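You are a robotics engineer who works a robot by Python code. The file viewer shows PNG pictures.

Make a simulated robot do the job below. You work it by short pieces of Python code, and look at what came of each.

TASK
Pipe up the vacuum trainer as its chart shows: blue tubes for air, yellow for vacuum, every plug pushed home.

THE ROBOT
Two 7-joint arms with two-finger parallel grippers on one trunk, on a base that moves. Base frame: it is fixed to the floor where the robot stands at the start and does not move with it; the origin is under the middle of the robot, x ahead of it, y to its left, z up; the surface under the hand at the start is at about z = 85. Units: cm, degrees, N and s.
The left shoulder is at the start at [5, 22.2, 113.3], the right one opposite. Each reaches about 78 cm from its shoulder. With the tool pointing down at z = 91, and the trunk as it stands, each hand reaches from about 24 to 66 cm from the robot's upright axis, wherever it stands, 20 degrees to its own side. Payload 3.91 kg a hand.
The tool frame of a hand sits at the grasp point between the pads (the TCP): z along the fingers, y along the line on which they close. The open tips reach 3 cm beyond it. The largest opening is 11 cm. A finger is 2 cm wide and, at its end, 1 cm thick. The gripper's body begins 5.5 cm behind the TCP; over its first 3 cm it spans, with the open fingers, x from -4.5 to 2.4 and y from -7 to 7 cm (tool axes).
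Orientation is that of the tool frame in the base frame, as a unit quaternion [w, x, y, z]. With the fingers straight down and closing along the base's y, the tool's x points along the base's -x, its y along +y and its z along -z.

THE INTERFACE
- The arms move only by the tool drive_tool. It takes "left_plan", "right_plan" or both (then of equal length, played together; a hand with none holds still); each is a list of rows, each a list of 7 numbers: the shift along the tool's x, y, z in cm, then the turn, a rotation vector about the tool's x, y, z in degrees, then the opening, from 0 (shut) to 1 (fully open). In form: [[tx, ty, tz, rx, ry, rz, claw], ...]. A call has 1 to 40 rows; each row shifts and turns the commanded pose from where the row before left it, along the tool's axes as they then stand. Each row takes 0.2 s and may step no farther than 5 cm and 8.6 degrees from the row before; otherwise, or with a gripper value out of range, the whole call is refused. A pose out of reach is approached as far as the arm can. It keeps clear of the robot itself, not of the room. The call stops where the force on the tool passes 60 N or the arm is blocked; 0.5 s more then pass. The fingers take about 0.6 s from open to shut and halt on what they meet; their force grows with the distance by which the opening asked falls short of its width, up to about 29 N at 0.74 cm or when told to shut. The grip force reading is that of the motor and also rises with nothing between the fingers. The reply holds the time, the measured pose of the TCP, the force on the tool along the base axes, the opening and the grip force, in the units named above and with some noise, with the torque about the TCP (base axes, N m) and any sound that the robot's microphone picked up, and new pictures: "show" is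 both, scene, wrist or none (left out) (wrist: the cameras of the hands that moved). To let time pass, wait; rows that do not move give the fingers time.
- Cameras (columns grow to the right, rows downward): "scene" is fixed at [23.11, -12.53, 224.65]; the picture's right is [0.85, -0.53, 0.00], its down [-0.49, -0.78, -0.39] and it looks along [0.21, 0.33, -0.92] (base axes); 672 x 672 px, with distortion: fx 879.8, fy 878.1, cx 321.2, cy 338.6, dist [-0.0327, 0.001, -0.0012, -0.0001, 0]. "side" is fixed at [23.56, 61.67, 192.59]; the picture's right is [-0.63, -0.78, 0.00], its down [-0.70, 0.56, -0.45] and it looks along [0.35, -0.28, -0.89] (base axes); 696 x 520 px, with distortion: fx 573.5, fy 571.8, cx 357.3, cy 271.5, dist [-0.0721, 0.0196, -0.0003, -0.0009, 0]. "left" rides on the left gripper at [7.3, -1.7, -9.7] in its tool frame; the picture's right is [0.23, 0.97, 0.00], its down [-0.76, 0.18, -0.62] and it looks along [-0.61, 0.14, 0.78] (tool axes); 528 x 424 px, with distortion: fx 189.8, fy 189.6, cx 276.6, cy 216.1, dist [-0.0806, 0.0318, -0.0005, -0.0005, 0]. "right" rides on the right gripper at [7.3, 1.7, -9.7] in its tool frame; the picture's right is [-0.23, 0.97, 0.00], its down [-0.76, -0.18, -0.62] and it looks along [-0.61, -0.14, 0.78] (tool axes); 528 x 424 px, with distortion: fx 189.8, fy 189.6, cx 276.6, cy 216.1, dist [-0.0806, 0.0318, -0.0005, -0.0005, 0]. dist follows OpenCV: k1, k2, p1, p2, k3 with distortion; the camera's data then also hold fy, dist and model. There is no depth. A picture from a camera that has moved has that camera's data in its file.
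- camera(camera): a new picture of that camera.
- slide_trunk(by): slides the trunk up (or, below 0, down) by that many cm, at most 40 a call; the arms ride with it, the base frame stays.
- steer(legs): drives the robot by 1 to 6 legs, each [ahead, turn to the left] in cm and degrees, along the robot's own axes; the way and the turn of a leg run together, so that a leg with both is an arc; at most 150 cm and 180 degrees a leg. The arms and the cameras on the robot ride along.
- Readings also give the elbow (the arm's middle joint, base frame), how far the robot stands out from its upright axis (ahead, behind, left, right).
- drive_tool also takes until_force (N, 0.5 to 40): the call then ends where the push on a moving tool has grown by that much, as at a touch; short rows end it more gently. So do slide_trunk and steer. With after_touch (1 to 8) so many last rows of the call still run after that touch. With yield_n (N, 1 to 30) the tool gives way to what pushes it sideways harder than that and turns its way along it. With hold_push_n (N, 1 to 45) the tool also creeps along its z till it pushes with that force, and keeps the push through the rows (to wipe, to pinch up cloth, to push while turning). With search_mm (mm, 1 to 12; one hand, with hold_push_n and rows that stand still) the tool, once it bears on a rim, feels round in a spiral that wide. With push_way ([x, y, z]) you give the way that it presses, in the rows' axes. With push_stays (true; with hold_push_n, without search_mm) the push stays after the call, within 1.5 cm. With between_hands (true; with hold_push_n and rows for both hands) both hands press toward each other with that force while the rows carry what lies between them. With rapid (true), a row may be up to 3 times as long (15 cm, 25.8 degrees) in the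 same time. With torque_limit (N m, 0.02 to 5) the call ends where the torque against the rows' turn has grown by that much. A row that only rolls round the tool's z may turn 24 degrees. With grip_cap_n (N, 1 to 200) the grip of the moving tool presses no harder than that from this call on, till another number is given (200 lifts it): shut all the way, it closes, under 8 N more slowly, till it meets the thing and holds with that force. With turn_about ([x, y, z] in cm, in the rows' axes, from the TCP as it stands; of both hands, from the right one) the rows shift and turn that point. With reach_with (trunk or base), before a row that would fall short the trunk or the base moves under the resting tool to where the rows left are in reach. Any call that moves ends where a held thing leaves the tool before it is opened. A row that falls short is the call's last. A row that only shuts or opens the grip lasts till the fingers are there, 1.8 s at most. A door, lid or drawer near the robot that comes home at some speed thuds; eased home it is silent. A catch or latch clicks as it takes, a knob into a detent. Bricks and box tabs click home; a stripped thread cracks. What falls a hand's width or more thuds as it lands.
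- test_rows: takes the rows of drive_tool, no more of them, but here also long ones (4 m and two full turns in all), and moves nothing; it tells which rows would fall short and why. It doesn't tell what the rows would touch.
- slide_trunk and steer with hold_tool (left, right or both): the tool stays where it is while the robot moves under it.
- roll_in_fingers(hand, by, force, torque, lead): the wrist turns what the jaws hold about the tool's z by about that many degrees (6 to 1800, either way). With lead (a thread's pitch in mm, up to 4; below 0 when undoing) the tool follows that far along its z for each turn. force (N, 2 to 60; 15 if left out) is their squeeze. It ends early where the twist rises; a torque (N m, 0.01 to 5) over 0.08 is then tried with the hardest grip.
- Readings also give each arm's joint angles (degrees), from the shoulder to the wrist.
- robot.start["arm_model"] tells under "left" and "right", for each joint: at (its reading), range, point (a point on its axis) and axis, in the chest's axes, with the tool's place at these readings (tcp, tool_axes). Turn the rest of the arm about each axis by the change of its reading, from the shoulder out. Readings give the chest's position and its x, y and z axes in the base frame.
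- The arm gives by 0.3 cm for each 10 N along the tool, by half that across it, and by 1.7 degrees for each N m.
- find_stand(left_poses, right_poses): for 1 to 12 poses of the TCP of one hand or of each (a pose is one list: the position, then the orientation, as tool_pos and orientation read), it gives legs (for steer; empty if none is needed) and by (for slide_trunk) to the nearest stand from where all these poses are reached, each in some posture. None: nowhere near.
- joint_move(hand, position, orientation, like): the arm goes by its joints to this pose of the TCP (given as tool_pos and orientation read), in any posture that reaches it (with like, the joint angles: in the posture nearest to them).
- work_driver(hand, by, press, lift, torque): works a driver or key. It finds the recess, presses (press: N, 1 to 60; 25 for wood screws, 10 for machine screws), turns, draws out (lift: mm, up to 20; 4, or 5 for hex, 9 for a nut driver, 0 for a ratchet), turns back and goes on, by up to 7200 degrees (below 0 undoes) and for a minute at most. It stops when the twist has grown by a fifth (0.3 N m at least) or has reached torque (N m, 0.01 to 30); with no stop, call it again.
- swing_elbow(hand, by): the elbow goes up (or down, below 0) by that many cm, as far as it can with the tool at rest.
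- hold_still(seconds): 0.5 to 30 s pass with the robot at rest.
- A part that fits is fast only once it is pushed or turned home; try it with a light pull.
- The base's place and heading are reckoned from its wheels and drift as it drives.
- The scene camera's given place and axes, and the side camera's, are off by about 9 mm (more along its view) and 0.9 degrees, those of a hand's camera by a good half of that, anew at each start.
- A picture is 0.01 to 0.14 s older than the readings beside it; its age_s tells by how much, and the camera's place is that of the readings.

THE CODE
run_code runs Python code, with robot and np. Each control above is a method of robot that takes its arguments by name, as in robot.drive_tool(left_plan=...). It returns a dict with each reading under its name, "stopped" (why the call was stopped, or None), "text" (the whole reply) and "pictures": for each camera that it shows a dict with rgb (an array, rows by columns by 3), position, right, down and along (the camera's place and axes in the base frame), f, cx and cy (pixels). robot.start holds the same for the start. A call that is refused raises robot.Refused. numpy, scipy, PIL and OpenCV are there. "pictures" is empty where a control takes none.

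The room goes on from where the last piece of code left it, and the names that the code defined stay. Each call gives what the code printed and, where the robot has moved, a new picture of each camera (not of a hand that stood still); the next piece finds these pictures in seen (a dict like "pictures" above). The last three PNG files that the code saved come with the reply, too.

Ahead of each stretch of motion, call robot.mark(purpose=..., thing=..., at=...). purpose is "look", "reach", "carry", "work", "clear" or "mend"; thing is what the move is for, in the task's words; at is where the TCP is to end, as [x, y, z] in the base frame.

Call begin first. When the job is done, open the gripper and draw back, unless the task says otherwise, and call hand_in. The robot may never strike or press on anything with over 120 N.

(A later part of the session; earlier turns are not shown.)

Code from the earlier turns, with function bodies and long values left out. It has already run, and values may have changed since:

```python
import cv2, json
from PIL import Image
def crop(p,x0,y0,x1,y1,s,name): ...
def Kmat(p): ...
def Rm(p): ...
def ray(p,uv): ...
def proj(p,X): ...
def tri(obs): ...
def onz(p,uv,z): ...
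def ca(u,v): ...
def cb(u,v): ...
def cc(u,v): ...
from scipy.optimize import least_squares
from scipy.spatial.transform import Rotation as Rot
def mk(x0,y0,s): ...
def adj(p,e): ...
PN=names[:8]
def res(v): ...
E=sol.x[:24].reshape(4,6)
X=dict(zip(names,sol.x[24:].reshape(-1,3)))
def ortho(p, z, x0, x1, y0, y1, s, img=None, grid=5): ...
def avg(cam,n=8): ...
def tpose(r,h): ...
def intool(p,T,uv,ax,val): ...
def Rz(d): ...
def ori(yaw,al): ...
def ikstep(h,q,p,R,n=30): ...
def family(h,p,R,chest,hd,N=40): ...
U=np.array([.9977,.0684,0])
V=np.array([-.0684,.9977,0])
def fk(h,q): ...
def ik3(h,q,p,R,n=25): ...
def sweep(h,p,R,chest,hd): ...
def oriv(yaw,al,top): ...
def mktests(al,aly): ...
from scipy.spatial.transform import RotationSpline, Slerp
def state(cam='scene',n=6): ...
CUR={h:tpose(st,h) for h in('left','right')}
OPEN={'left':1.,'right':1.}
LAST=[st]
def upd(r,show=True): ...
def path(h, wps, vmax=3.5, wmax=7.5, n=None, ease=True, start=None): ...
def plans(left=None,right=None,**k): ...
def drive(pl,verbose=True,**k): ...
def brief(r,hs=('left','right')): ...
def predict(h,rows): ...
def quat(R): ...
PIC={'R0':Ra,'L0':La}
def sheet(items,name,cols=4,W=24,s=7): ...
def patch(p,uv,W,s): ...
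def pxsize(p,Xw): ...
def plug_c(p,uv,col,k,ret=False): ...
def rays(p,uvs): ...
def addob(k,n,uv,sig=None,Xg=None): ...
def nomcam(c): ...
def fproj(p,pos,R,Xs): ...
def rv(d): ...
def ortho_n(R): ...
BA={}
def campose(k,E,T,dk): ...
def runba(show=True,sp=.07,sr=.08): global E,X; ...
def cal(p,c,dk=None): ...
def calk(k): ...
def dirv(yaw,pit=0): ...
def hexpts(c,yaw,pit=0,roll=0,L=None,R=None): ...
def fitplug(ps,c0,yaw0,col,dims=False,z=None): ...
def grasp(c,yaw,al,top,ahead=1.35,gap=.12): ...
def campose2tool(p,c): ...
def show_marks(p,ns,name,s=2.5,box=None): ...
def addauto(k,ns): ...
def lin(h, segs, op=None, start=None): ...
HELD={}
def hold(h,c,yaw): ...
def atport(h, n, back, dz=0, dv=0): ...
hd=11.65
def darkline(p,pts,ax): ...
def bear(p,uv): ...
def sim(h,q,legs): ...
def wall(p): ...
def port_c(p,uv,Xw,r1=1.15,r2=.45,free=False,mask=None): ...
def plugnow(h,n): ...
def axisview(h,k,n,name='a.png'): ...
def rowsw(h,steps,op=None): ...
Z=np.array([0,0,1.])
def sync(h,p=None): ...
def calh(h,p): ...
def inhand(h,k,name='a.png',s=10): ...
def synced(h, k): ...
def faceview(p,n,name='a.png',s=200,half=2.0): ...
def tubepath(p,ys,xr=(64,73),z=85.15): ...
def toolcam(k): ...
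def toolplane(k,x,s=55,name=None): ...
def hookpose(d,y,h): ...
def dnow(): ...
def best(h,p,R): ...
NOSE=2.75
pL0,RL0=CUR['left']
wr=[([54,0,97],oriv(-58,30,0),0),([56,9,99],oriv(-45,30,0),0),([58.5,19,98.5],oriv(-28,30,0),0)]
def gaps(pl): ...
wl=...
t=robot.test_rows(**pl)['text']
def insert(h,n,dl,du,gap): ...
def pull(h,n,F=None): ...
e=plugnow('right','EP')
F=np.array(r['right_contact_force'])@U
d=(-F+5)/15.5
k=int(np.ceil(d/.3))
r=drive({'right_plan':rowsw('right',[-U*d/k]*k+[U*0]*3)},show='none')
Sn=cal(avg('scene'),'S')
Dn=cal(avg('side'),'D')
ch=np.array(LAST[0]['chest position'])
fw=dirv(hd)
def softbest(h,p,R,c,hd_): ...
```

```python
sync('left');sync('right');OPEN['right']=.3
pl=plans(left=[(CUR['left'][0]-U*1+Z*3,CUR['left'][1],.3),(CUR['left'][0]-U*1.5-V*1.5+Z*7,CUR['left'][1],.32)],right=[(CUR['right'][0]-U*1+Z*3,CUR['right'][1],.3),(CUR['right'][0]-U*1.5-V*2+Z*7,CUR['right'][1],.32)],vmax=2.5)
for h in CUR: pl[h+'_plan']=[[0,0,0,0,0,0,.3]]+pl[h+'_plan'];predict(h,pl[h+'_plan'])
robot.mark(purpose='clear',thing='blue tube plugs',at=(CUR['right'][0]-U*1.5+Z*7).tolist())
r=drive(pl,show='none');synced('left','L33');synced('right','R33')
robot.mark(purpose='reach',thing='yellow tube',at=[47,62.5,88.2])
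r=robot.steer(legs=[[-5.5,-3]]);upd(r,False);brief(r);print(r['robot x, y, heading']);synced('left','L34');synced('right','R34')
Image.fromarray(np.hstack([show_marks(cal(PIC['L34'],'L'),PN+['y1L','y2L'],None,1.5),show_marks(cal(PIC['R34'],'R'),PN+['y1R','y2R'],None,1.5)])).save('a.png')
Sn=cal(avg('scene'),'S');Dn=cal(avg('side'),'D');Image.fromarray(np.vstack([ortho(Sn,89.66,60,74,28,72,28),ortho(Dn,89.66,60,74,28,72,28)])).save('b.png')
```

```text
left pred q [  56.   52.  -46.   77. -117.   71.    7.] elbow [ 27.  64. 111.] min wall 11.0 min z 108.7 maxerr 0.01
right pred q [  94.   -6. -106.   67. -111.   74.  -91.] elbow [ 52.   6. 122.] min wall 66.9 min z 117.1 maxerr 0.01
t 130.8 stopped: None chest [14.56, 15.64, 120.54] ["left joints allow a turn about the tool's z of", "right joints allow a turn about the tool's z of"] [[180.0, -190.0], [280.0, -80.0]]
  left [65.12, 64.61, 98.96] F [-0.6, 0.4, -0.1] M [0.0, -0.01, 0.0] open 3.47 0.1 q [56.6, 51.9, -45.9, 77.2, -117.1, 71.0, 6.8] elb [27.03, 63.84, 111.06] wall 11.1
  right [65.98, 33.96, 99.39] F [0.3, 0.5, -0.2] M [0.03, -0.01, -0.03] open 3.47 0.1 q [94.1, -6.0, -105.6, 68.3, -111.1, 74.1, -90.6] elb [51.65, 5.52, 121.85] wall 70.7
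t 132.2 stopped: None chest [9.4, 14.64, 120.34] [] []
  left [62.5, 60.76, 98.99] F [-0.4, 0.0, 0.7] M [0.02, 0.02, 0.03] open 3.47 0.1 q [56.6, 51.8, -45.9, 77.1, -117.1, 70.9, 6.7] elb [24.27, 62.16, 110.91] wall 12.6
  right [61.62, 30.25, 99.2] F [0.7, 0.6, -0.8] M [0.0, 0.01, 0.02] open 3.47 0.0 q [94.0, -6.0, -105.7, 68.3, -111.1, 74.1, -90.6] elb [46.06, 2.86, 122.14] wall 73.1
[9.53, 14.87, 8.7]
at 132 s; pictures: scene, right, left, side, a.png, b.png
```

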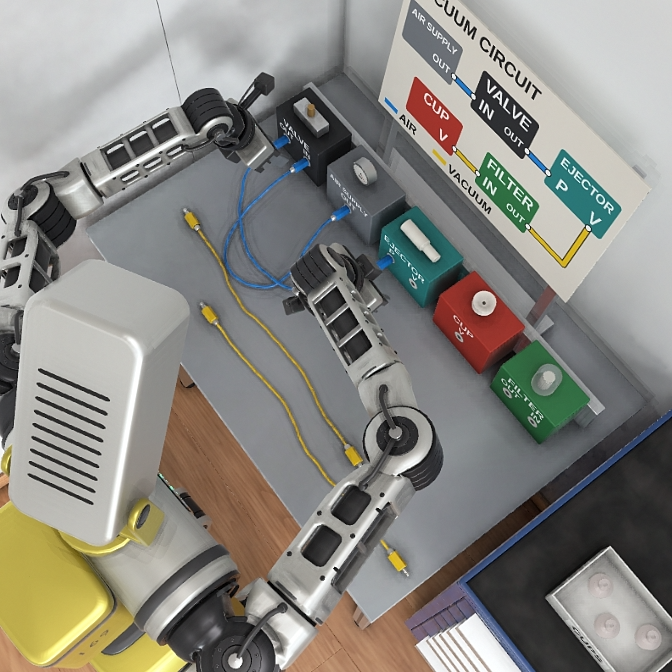

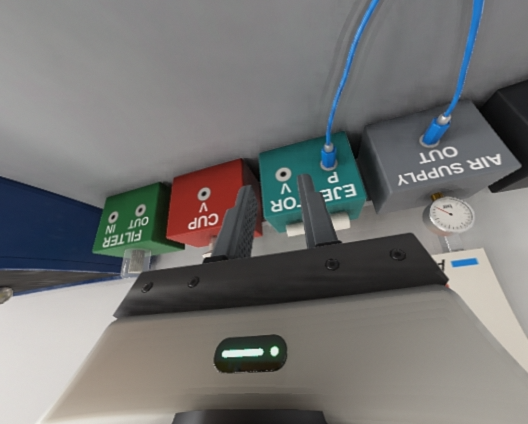

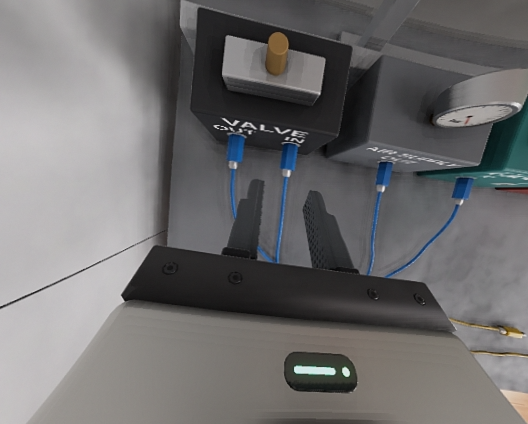

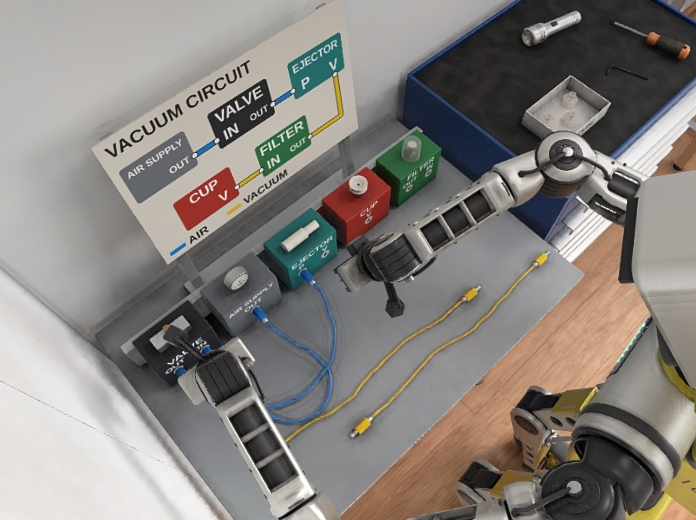

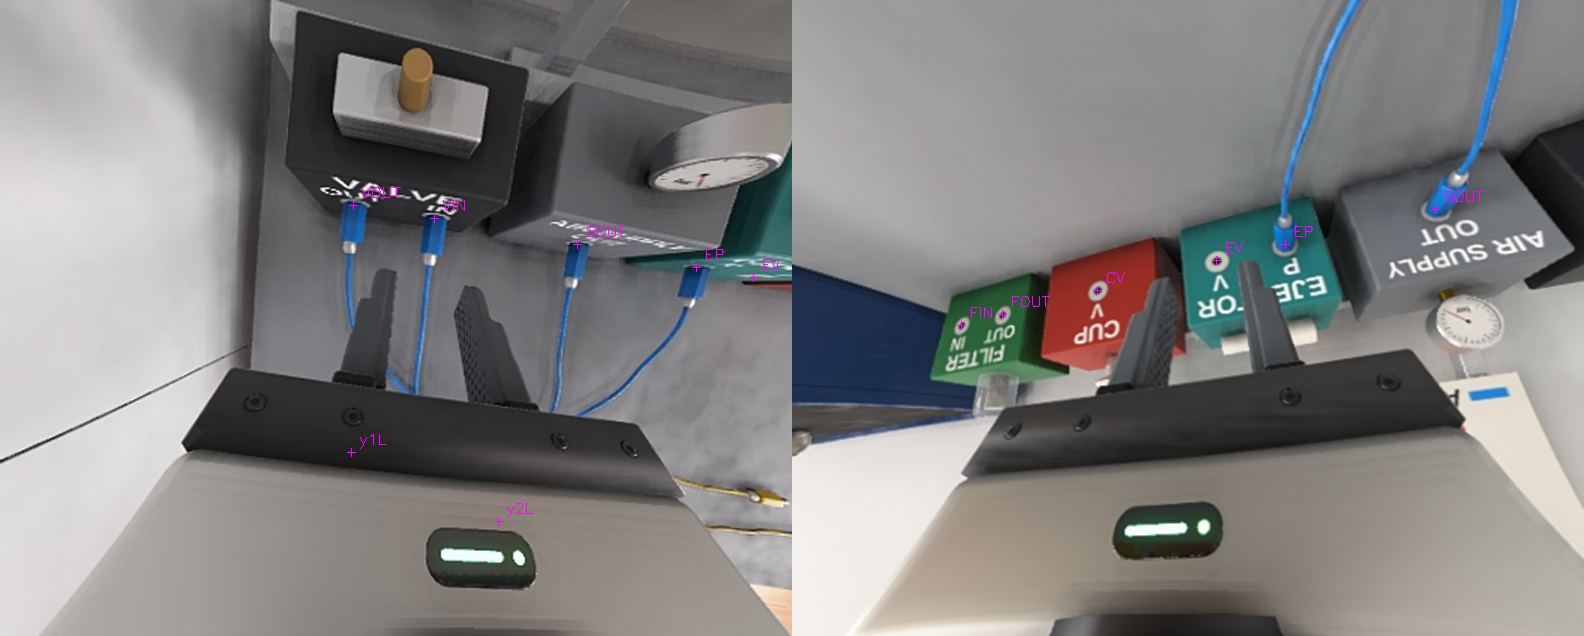

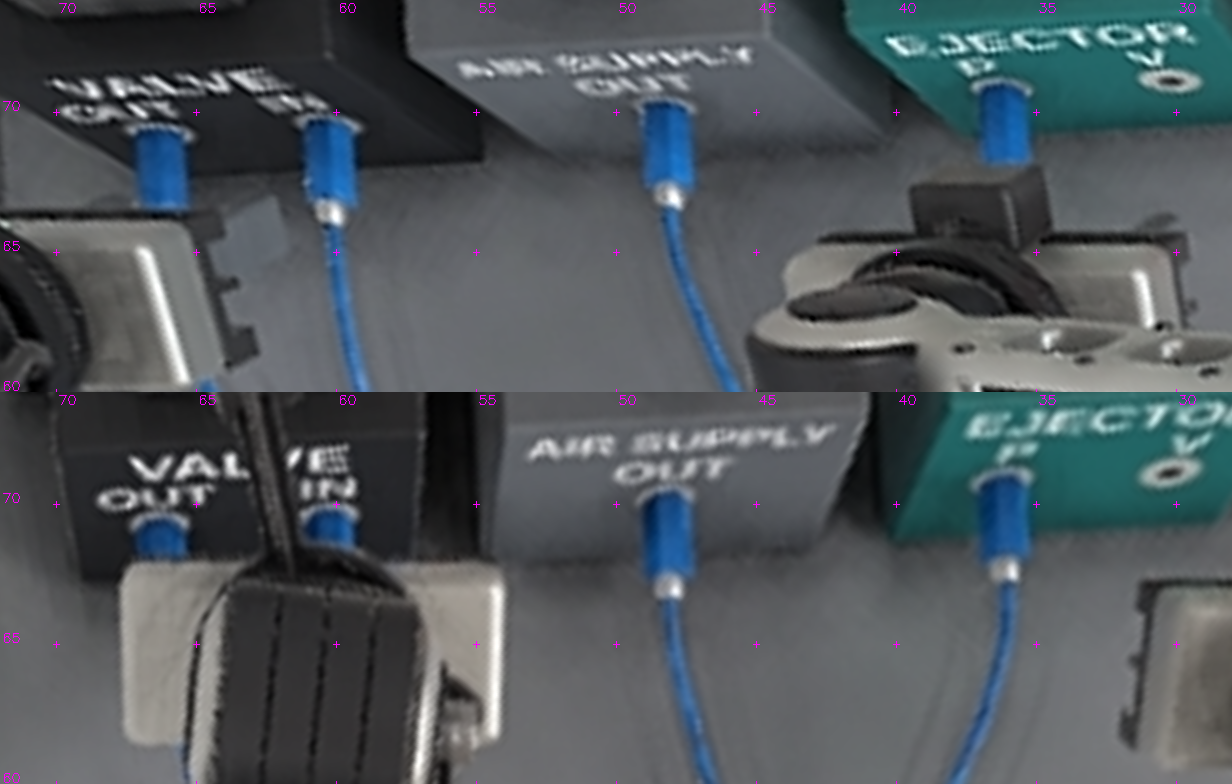

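```python
def vispose(k,ns,sp=.15,sr=.12,masks={}):
    p=cal(PIC[k],k[0]);obs=[]
    for n in ns:
        uv=proj(p,X[n]);c=port_c(p,uv,X[n],mask=masks.get(n))[0];c=port_c(p,c,X[n],mask=masks.get(n))[0];obs.append(c)
    Xs=np.array([X[n] for n in ns]);obs=np.array(obs)
    def f(d):
        pos,R=campose(k,E,BA['T'],d);return np.r_[((fproj(p,pos,R,Xs)-obs)/.25).ravel(),d/([sp]*3+[sr]*3)]
    so=least_squares(f,np.zeros(6));BA[k]=so.x;print('  vis',k,so.x,'res',(so.fun[:-6]*.25).round(1));return so.x
vispose('R34',['EV','CV','FOUT','FIN'],.4,.3)
ch=np.array(LAST[0]['chest position']);hd=8.6
Sn=cal(avg('scene'),'S');Dn=cal(avg('side'),'D')
for n,y0 in [('y1L',88),('y1R',-91),('y2L',94),('y2R',-85)]: print(n,X[n],fitplug([Dn]+([Sn] if n!='y1R' else []),X[n],y0,'y'))
gL=grasp(X['y1L'],88.5,25,0,1.15,.09);gR_=grasp(X['y1R'],-91,25,0,1.15,.09)
RL0=CUR['left'][1];Rmid=Slerp([0,1],Rot.from_matrix(np.array([RL0,gL[1]])))(.6).as_matrix()
wl=[([53.5,61.5,99],Rmid,.32),(gL[0]+Z*3.5,gL[1],.32)]
wr=[([54,20,98],oriv(-55,27,0),.32),(gR_[0]+Z*3.5,gR_[1],.32)]
sim('left',LAST[0]['left_joint angles'],[('a',wl)]);sim('right',LAST[0]['right_joint angles'],[('a',wr)])
pl=plans(left=wl,right=wr);t=robot.test_rows(**pl)['text'];print(len(pl['left_plan']),t)
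```

```text
vis R34 [-0.06  0.04 -0.02  0.    0.01 -0.05] res [-0. -0.  0.  0. -0.  0. -0. -0.]
Traceback (most recent call last):
  File "code70", line 13, in <module>
    for n,y0 in [('y1L',88),('y1R',-91),('y2L',94),('y2R',-85)]: print(n,X[n],fitplug([Dn]+([Sn] if n!='y1R' else []),X[n],y0,'y'))
                                                                              ~~~~~~~^^^^^^^^^^^^^^^^^^^^^^^^^^^^^^^^^^^^^^^^^^^^^
  File "code18", line 9, in fitplug
    H=[(plug_c(p,proj(p,c0),col,pxsize(p,c0),True)[1]@DIRS.T).max(0) for p in ps];z=c0[2] if z is None else z
        ~~~~~~~~~~~~~~~~~~~~~~~~~~~~~~~~~~~~~~~~~~^^^
TypeError: 'NoneType' object is not subscriptable
at 132 s; pictures: none, as the robot has not moved
```

```python
for n,y0,ps in [('y1L',88,[Sn]),('y1R',-91,[Dn]),('y2L',94,[Sn,Dn]),('y2R',-85,[Sn,Dn])]: print(n,X[n],fitplug(ps,X[n],y0,'y'))
gL=grasp(X['y1L'],88.5,25,0,1.15,.09);gR_=grasp(X['y1R'],-91,25,0,1.15,.09)
RL0=CUR['left'][1];Rmid=Slerp([0,1],Rot.from_matrix(np.array([RL0,gL[1]])))(.6).as_matrix()
wl=[([53.5,61.5,99],Rmid,.32),(gL[0]+Z*3.5,gL[1],.32)]
wr=[([54,20,98],oriv(-55,27,0),.32),(gR_[0]+Z*3.5,gR_[1],.32)]
sim('left',LAST[0]['left_joint angles'],[('a',wl)]);sim('right',LAST[0]['right_joint angles'],[('a',wr)])
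pl=plans(left=wl,right=wr);t=robot.test_rows(**pl)['text'];print(len(pl['left_plan']),t)
```

```text
y1L [47.06 63.47 85.7 ] (array([47.07, 63.47, 89.31, -0.23]), np.float64(0.3751295684496267))
y1R [46.71 12.01 85.69] (array([ 46.65,  12.01, -88.78,  -0.21]), np.float64(0.3095746784494076))
y2L [40.24 46.01 85.71] (array([40.24, 46.03, 92.26, -0.07]), np.float64(0.30312612605194983))
y2R [42.96 -5.42 85.74] (array([ 42.93,  -5.34, -87.12,  -0.41]), np.float64(0.5163972220120322))
    a [  58.   63.  -70.   99. -128.   93.  -66.] [ 20.  65. 113.] min wall,z,margin [  9.8 110.9  18.8]
    a [  83.   12. -104.   97.  -96.  100.    6.] [ 47.  -7. 116.] min wall,z,margin [ 73.3 116.5  13.2]
17 every row is in reach
at 132 s; pictures: scene, side
```

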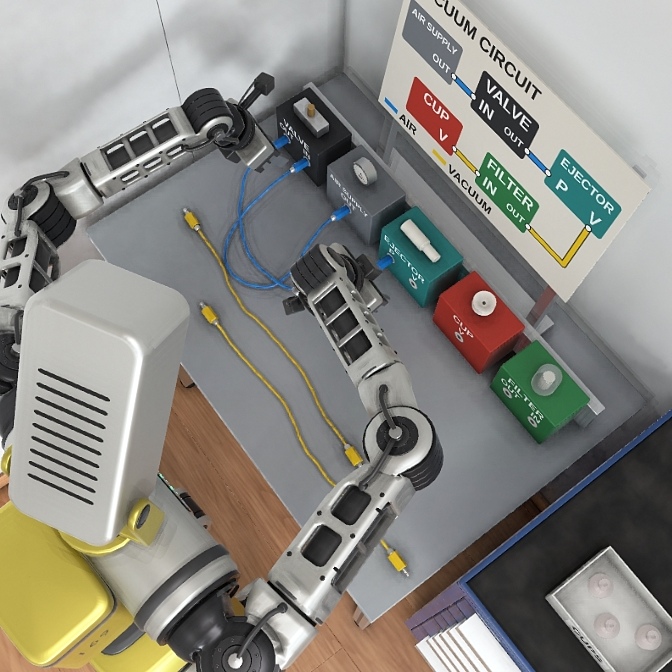

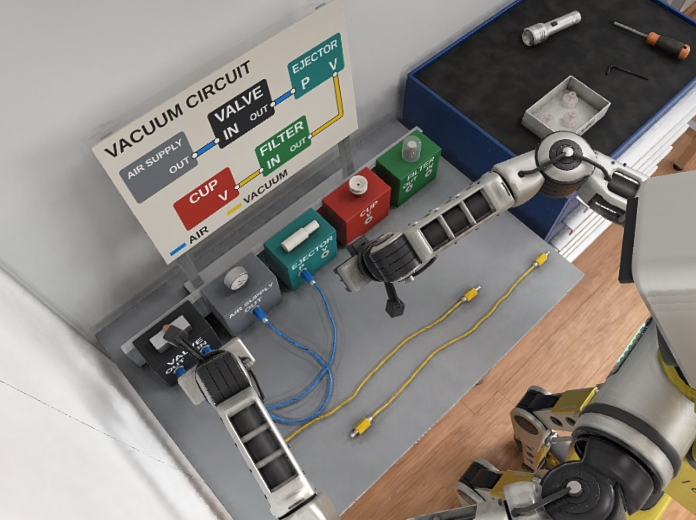

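```python
robot.mark(purpose='reach',thing='yellow tube',at=gL[0].tolist())
r=drive(pl,show='none');synced('left','L35');synced('right','R35')
def overlay(k,c,yaw,s=10,W=30):
    p=cal(PIC[k],k[0]);d=dirv(yaw);y=dirv(yaw+90);uv=proj(p,c).round().astype(int);box=(uv[0]-W,uv[1]-W,uv[0]+W,uv[1]+W)
    im=show_marks(p,[],None,s,box).copy();a=np.linspace(0,2*np.pi,25)[:,None];a6=np.linspace(0,2*np.pi,7)[:,None]
    for l,rad,aa in[(NOSE,.38,a),(1.4,.81,a6),(-1.4,.81,a6),(-2.2,.42,a)]:
        pts=(proj(p,c+d*l+rad*(np.cos(aa)*y+np.sin(aa)*Z))+.5-box[:2])*s;cv2.polylines(im,[pts.round().astype(np.int32)],False,(255,0,255),1)
    return im
Image.fromarray(np.hstack([overlay('L35',X['y1L'],88.5),overlay('R35',X['y1R'],-91)])).save('a.png')
```

```text
t 136.1 stopped: None chest [9.59, 14.66, 120.91] ["left joints allow a turn about the tool's z of", "right joints allow a turn about the tool's z of"] [[110.0, -260.0], [170.0, -170.0]]
  left [47.02, 62.37, 91.79] F [-0.1, 0.3, 0.1] M [0.0, -0.04, 0.0] open 3.47 0.1 q [57.6, 63.0, -70.7, 98.1, -128.5, 92.5, -65.2] elb [20.3, 64.61, 113.4] wall 9.9
  right [46.64, 13.41, 91.62] F [1.0, 0.0, 0.3] M [-0.01, -0.03, 0.01] open 3.47 0.0 q [84.9, 11.4, -107.2, 96.0, -94.5, 97.2, 5.9] elb [47.19, -6.45, 117.61] wall 82.5
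at 136 s; pictures: scene, right, left, side, a.png
```

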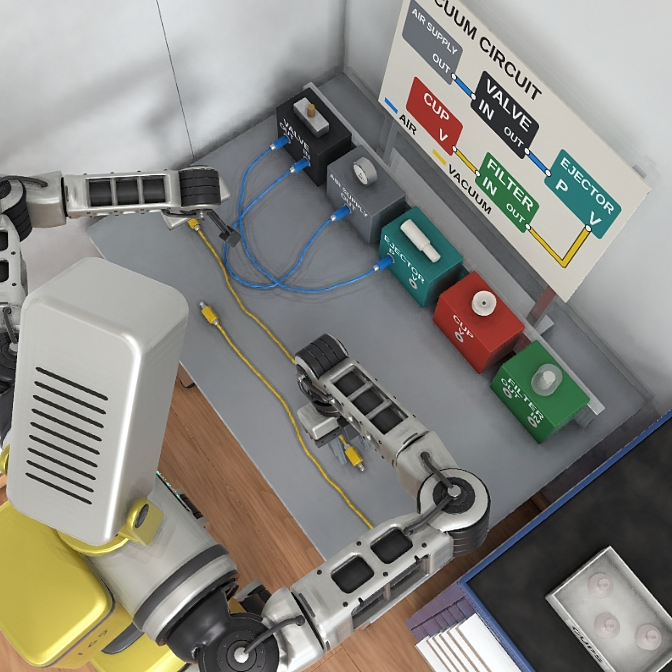

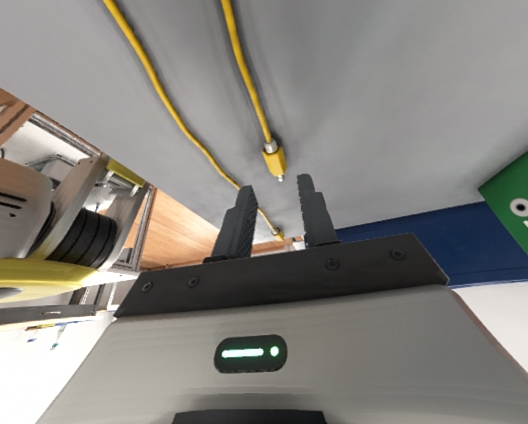

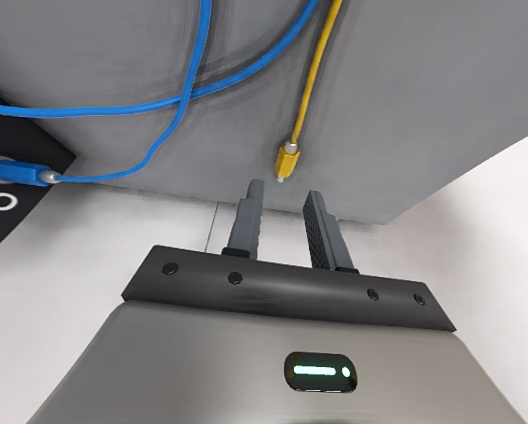

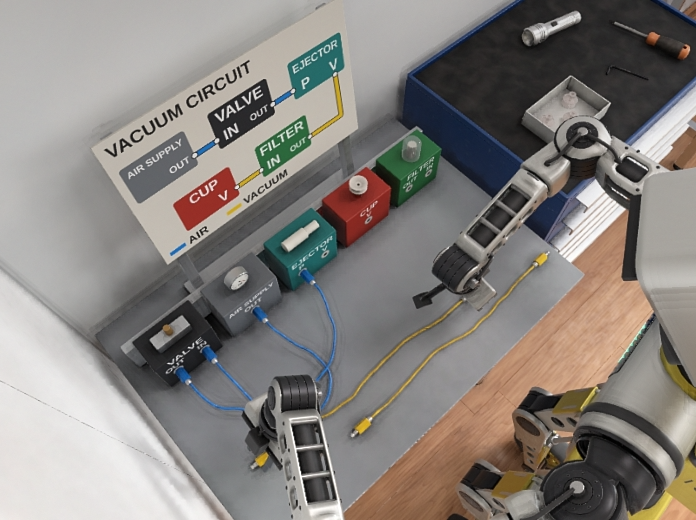

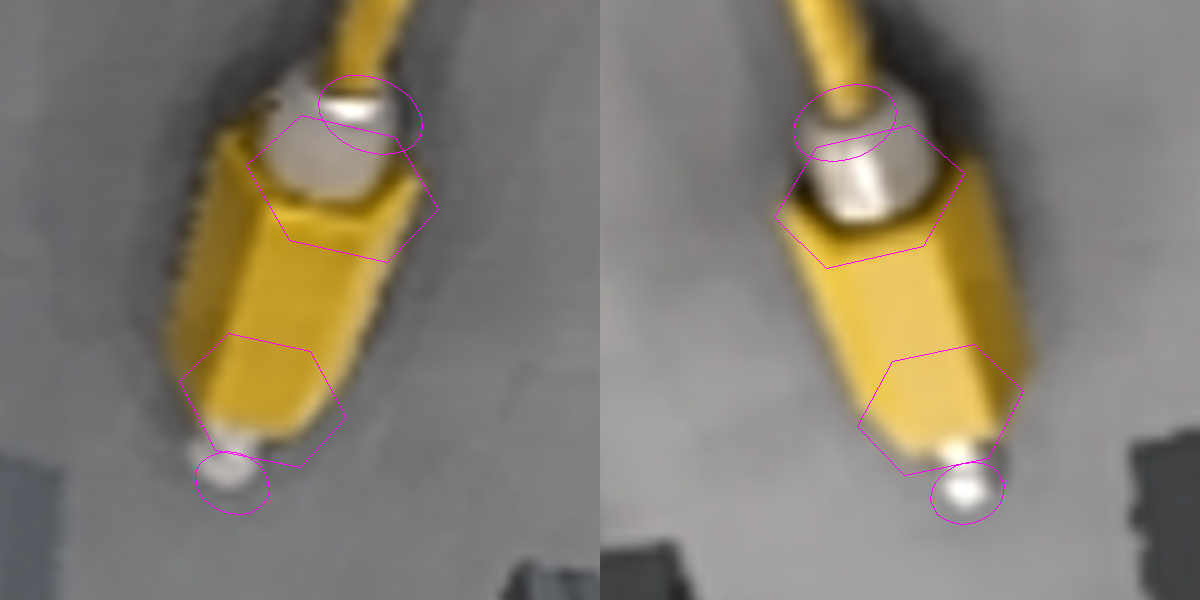

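```python
def descend(tg,op=.3):
    pl={}
    for h,(gp,gR) in tg.items(): pl[h+'_plan']=path(h,[(gp+Z*.4,gR,op)],n=5,ease=False)+lin(h,[(gp,3)],op=op,start=(gp+Z*.4,gR))
    return drive(pl,until_force=3,show='none')
cL=X['y1L']+[.12,-.15,0];cR=X['y1R']+[.08,.15,0];yL=88.5;yR=-90.5
tg={'left':grasp(cL,yL,25,0,1.15,.1),'right':grasp(cR,yR,25,0,1.15,.1)}
r=descend(tg);synced('left','L36');synced('right','R36')
for h,c,y in(('left',cL,yL),('right',cR,yR)): print(h,tg[h][0],CUR[h][0],'side %.2f ahead %.2f'%((c-CUR[h][0])@dirv(y+90),(c-CUR[h][0])@dirv(y)))
Image.fromarray(np.hstack([overlay('L36',cL,yL),overlay('R36',cR,yR)])).save('a.png')
```

```text
t 138.3 stopped: None chest [9.59, 14.67, 120.91] ["left joints allow a turn about the tool's z of", "right joints allow a turn about the tool's z of"] [[110.0, -260.0], [170.0, -170.0]]
  left [47.04, 62.04, 88.09] F [0.0, 0.3, -0.2] M [-0.02, 0.01, 0.0] open 3.37 0.0 q [54.6, 60.7, -72.4, 95.0, -131.0, 88.5, -63.7] elb [20.87, 64.23, 112.21] wall 10.3
  right [46.83, 13.41, 88.4] F [-0.2, 0.4, -0.3] M [-0.03, 0.0, 0.0] open 3.31 0.1 q [81.7, 10.1, -109.9, 92.8, -97.9, 94.5, 4.9] elb [47.1, -5.34, 116.11] wall 81.4
left [47.15 62.17 88.22] [47.12 62.07 88.17] side -0.02 ahead 1.25
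right [46.8  13.31 88.22] [46.82 13.34 88.41] side -0.02 ahead 1.18
at 138 s; pictures: scene, right, left, side, a.png
```

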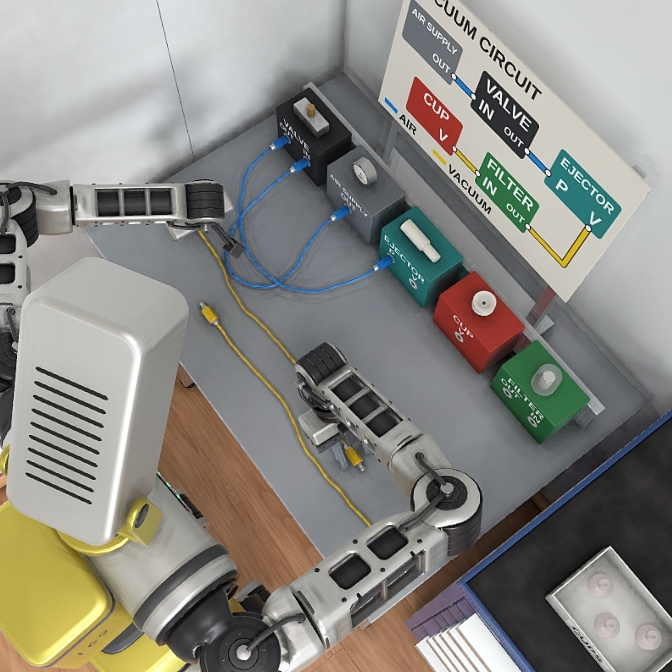

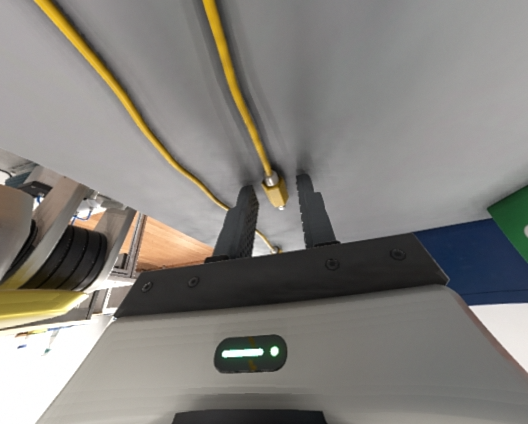

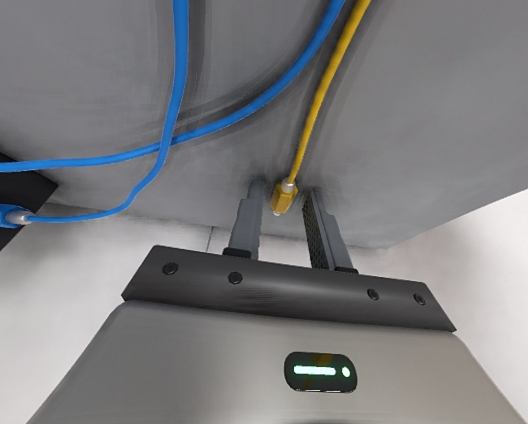

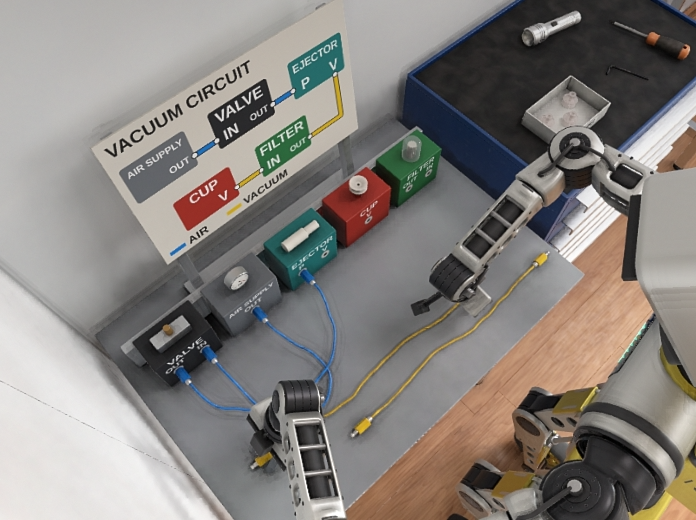

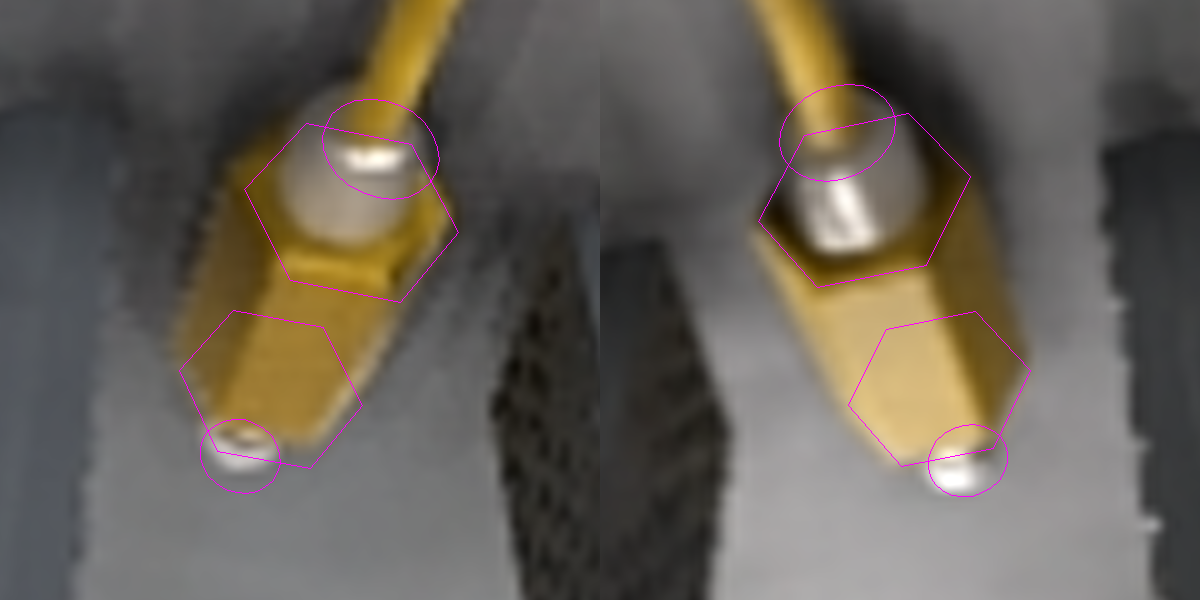

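```python
r=drive({'left_plan':rowsw('left',[[.05,0,0,.2],[0,0,0,0],[0,0,0,0]]),'right_plan':rowsw('right',[[0,0,-.12,.2],[0,0,0,0],[0,0,0,0]])},show='none');synced('left','L37');synced('right','R37')
print(CUR['left'][0],CUR['right'][0]);hold('left',cL,yL);hold('right',cR,yR)
def inhand(h,k,name='a.png',s=10):
    q=toolcam(k);ct,d=HELD[h];y=np.array([0,1.,0]);u=np.cross(d,y);uv=proj(q,ct+d*.3).round().astype(int);box=(uv[0]-30,uv[1]-32,uv[0]+30,uv[1]+32)
    im=show_marks(q,[],None,s,box).copy();a=np.linspace(0,2*np.pi,25)[:,None];a6=np.linspace(0,2*np.pi,7)[:,None]
    for l,rad,aa in[(NOSE,.38,a),(1.4,.81,a6),(-1.4,.81,a6),(-2.2,.42,a)]:
        pts=(proj(q,ct+d*l+rad*(np.cos(aa)*y+np.sin(aa)*u))+.5-box[:2])*s;cv2.polylines(im,[pts.round().astype(np.int32)],False,(255,0,255),1)
    if name: Image.fromarray(im).save(name)
    return im
Image.fromarray(np.hstack([inhand('left','L37',None),inhand('right','R37',None)])).save('a.png')
```

```text
t 139.2 stopped: None chest [9.57, 14.66, 120.91] ['left_mean force', 'right_mean force', "left joints allow a turn about the tool's z of", "right joints allow a turn about the tool's z of"] [[0.38, 0.28, 1.9], [0.5, 0.02, 2.62], [110.0, -260.0], [170.0, -170.0]]
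  left [47.28, 61.89, 88.2] F [0.3, -0.3, 2.2] M [0.01, -0.04, -0.02] open 1.55 29.2 q [54.6, 60.4, -72.4, 94.8, -131.1, 88.5, -63.7] elb [21.04, 64.17, 112.02] wall 10.4
  right [46.99, 13.37, 88.19] F [0.0, 0.8, 3.5] M [-0.07, 0.03, -0.01] open 1.56 28.7 q [81.6, 9.9, -110.0, 92.5, -98.1, 94.5, 4.8] elb [46.82, -5.25, 115.96] wall 81.3
[47.24 62.   88.19] [46.97 13.31 88.21]
held [-0.14  0.    2.81] [-0.91  0.    0.43] 25.168528479711572
held [0.04 0.   2.77] [-0.9   0.    0.43] 25.361626791440706
at 139 s; pictures: scene, right, left, side, a.png
```

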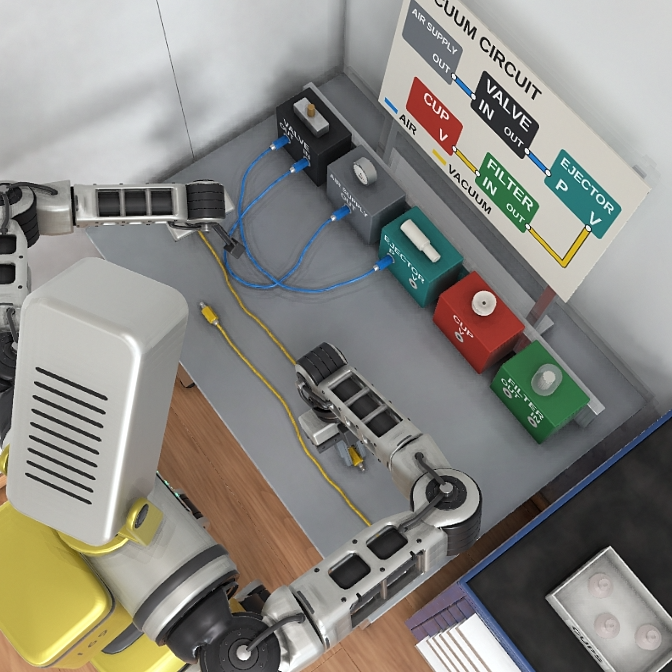

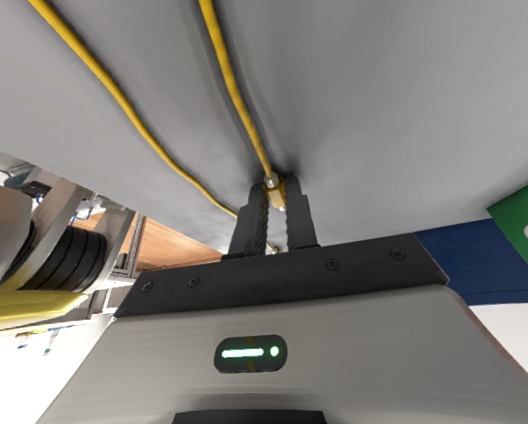

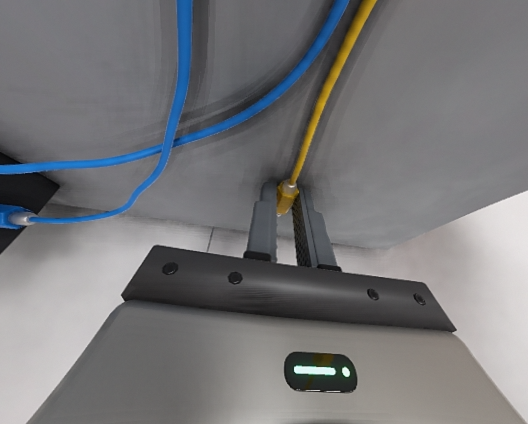

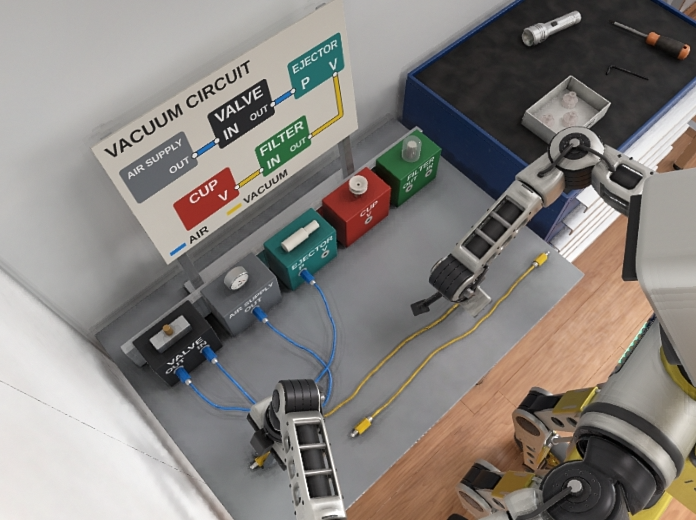

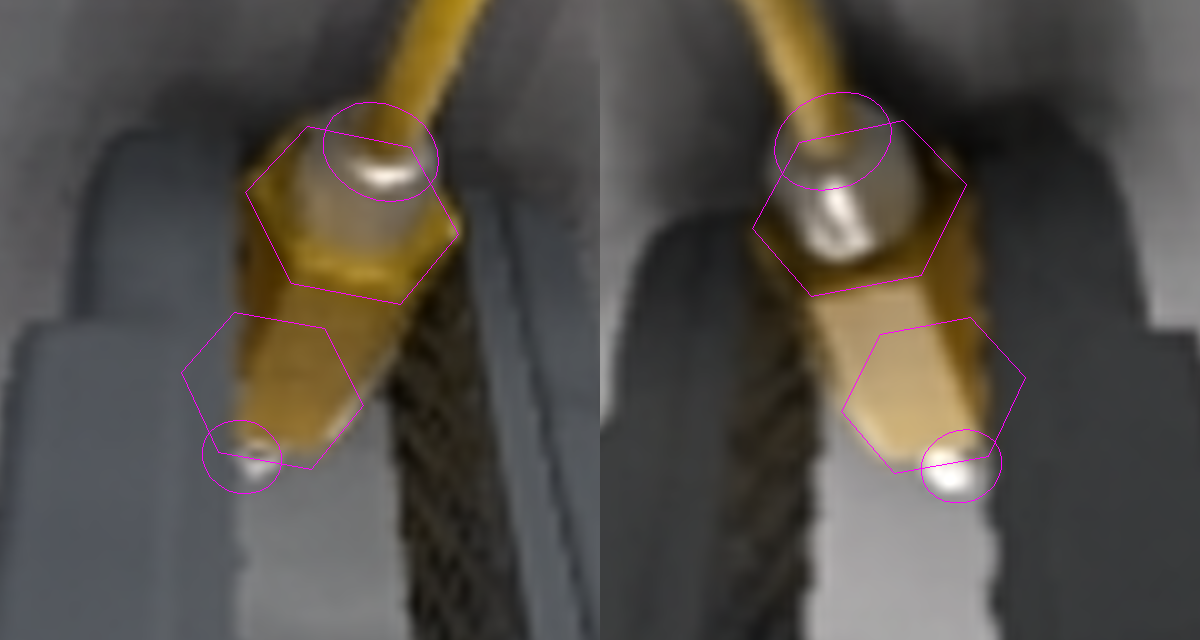

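```python
def shift(h,dz,da=0):
    ct,d=HELD[h];up=np.cross(d,[0,1.,0]);up*=-np.sign(up[2]);HELD[h]=(ct+up*dz+d*da,d)
shift('left',-.1);shift('right',-.07);print(HELD)
pL0,RL0=CUR['left'];pR0,RR0=CUR['right']
aL=atport('left','EV',6.5,.3);aR=atport('right','FOUT',6.5,.3)
wl=[(pL0+[-.5,-2,4],oriv(80,25,0),0),([47.5,52,97.5],oriv(55,25,0),0),([53,38,98],oriv(22,25,0),0),(*aL,0)]
wr=[(pR0+[-.3,0,4],oriv(-82,25,0),0),([48.5,10,97],oriv(-55,25,0),0),([55,6.5,97.5],oriv(-18,25,0),0),(*aR,0)]
sim('left',LAST[0]['left_joint angles'],[('a',wl)]);sim('right',LAST[0]['right_joint angles'],[('a',wr)])
pl=plans(left=wl,right=wr,vmax=2.8)
for h,a,b in (('left',aL,atport('left','EV',NOSE+1.5)),('right',aR,atport('right','FOUT',NOSE+1.5))):
    pl[h+'_plan']+=path(h,[(*b,0)],n=3,start=a,ease=False)+[[0,0,0,0,0,0,0]]
t=robot.test_rows(**pl)['text'];print(len(pl['left_plan']),t,gaps(pl))
```

```text
{'left': (array([-0.09,  0.  ,  2.9 ]), array([-0.91,  0.  ,  0.43])), 'right': (array([0.07, 0.  , 2.84]), array([-0.9 ,  0.  ,  0.43]))}
    a [  68.   22.  -80.   84. -131.   75. -123.] [ 36.  51. 111.] min wall,z,margin [  9.4 110.8  19.1]
    a [  94.   35. -117.   96. -117.   57. -101.] [ 45. -18. 122.] min wall,z,margin [ 81.7 116.7  17.1]
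23 every row is in reach [50.8 50.  48.6 47.2 45.8 44.3 42.7 40.8 38.8 36.8 34.8 33.  31.3 29.7 28.2 26.8 25.4 24.5 24.1 24.1 24.1 24.1 24.1]
at 139 s; pictures: scene, side
```

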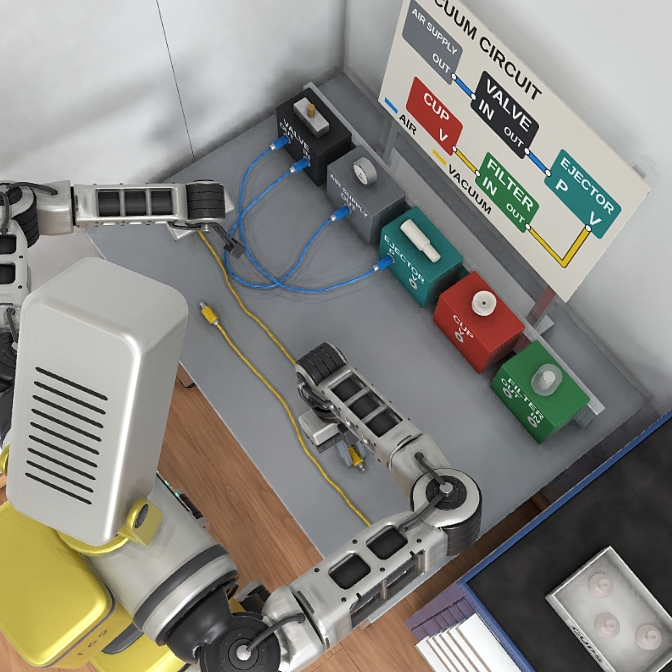

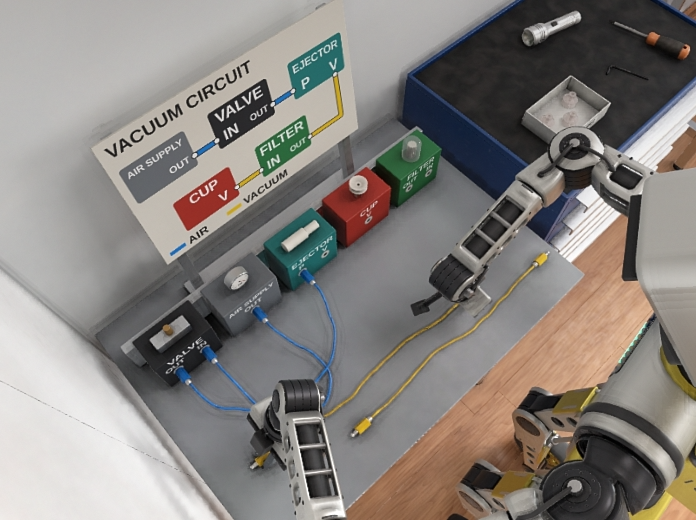

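```python
wl=[(pL0+[0,-4,3.5],oriv(85,25,0),0),([49,47,97],oriv(62,25,0),0),([55,36,97.5],oriv(25,25,0),0),(*aL,0)]
sim('left',LAST[0]['left_joint angles'],[('a',wl)])
pl=plans(left=wl,right=wr,vmax=2.8)
for h,a,b in (('left',aL,atport('left','EV',NOSE+1.5)),('right',aR,atport('right','FOUT',NOSE+1.5))):
    pl[h+'_plan']+=path(h,[(*b,0)],n=3,start=a,ease=False)+[[0,0,0,0,0,0,0]]
t=robot.test_rows(**pl)['text'];print(len(pl['left_plan']),t)
if 'every row' in t:
    robot.mark(purpose='carry',thing='yellow tube to EJECTOR V and FILTER OUT',at=atport('left','EV',NOSE+1.5)[0].tolist())
    r=drive(pl,show='none');synced('left','L38');synced('right','R38');plugnow('left','EV');plugnow('right','FOUT')
    Image.fromarray(np.hstack([inhand('left','L38',None),inhand('right','R38',None)])).save('a.png')
    Image.fromarray(np.hstack([show_marks(cal(PIC['L38'],'L'),PN,None,1.5),show_marks(cal(PIC['R38'],'R'),PN,None,1.5)])).save('b.png')
```

```text
a [  69.   23.  -81.   84. -130.   74. -122.] [ 36.  51. 111.] min wall,z,margin [ 10.4 111.1  10.8]
23 every row is in reach
t 144.1 stopped: None chest [9.29, 14.64, 120.19] ["left joints allow a turn about the tool's z of", "right joints allow a turn about the tool's z of"] [[50.0, -320.0], [320.0, -70.0]]
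  left [65.3, 29.86, 92.32] F [-0.7, -0.2, 0.1] M [-0.03, -0.05, 0.05] open 1.55 28.4 q [70.8, 19.6, -80.9, 76.9, -127.6, 72.6, -126.6] elb [36.56, 49.15, 110.87] wall 26.3
  right [66.95, 5.82, 92.03] F [-0.4, -0.8, -0.3] M [-0.02, 0.0, 0.01] open 1.56 28.8 q [92.6, 33.7, -114.7, 89.7, -113.4, 56.7, -107.0] elb [45.27, -17.7, 120.78] wall 93.6
  EV nose: depth -1.70 left -0.04 up 0.02 | yaw -0.4 pitch -0.5
  FOUT nose: depth -1.59 left -0.09 up -0.23 | yaw 0.2 pitch -0.4
at 144 s; pictures: scene, right, left, side, a.png, b.png
```

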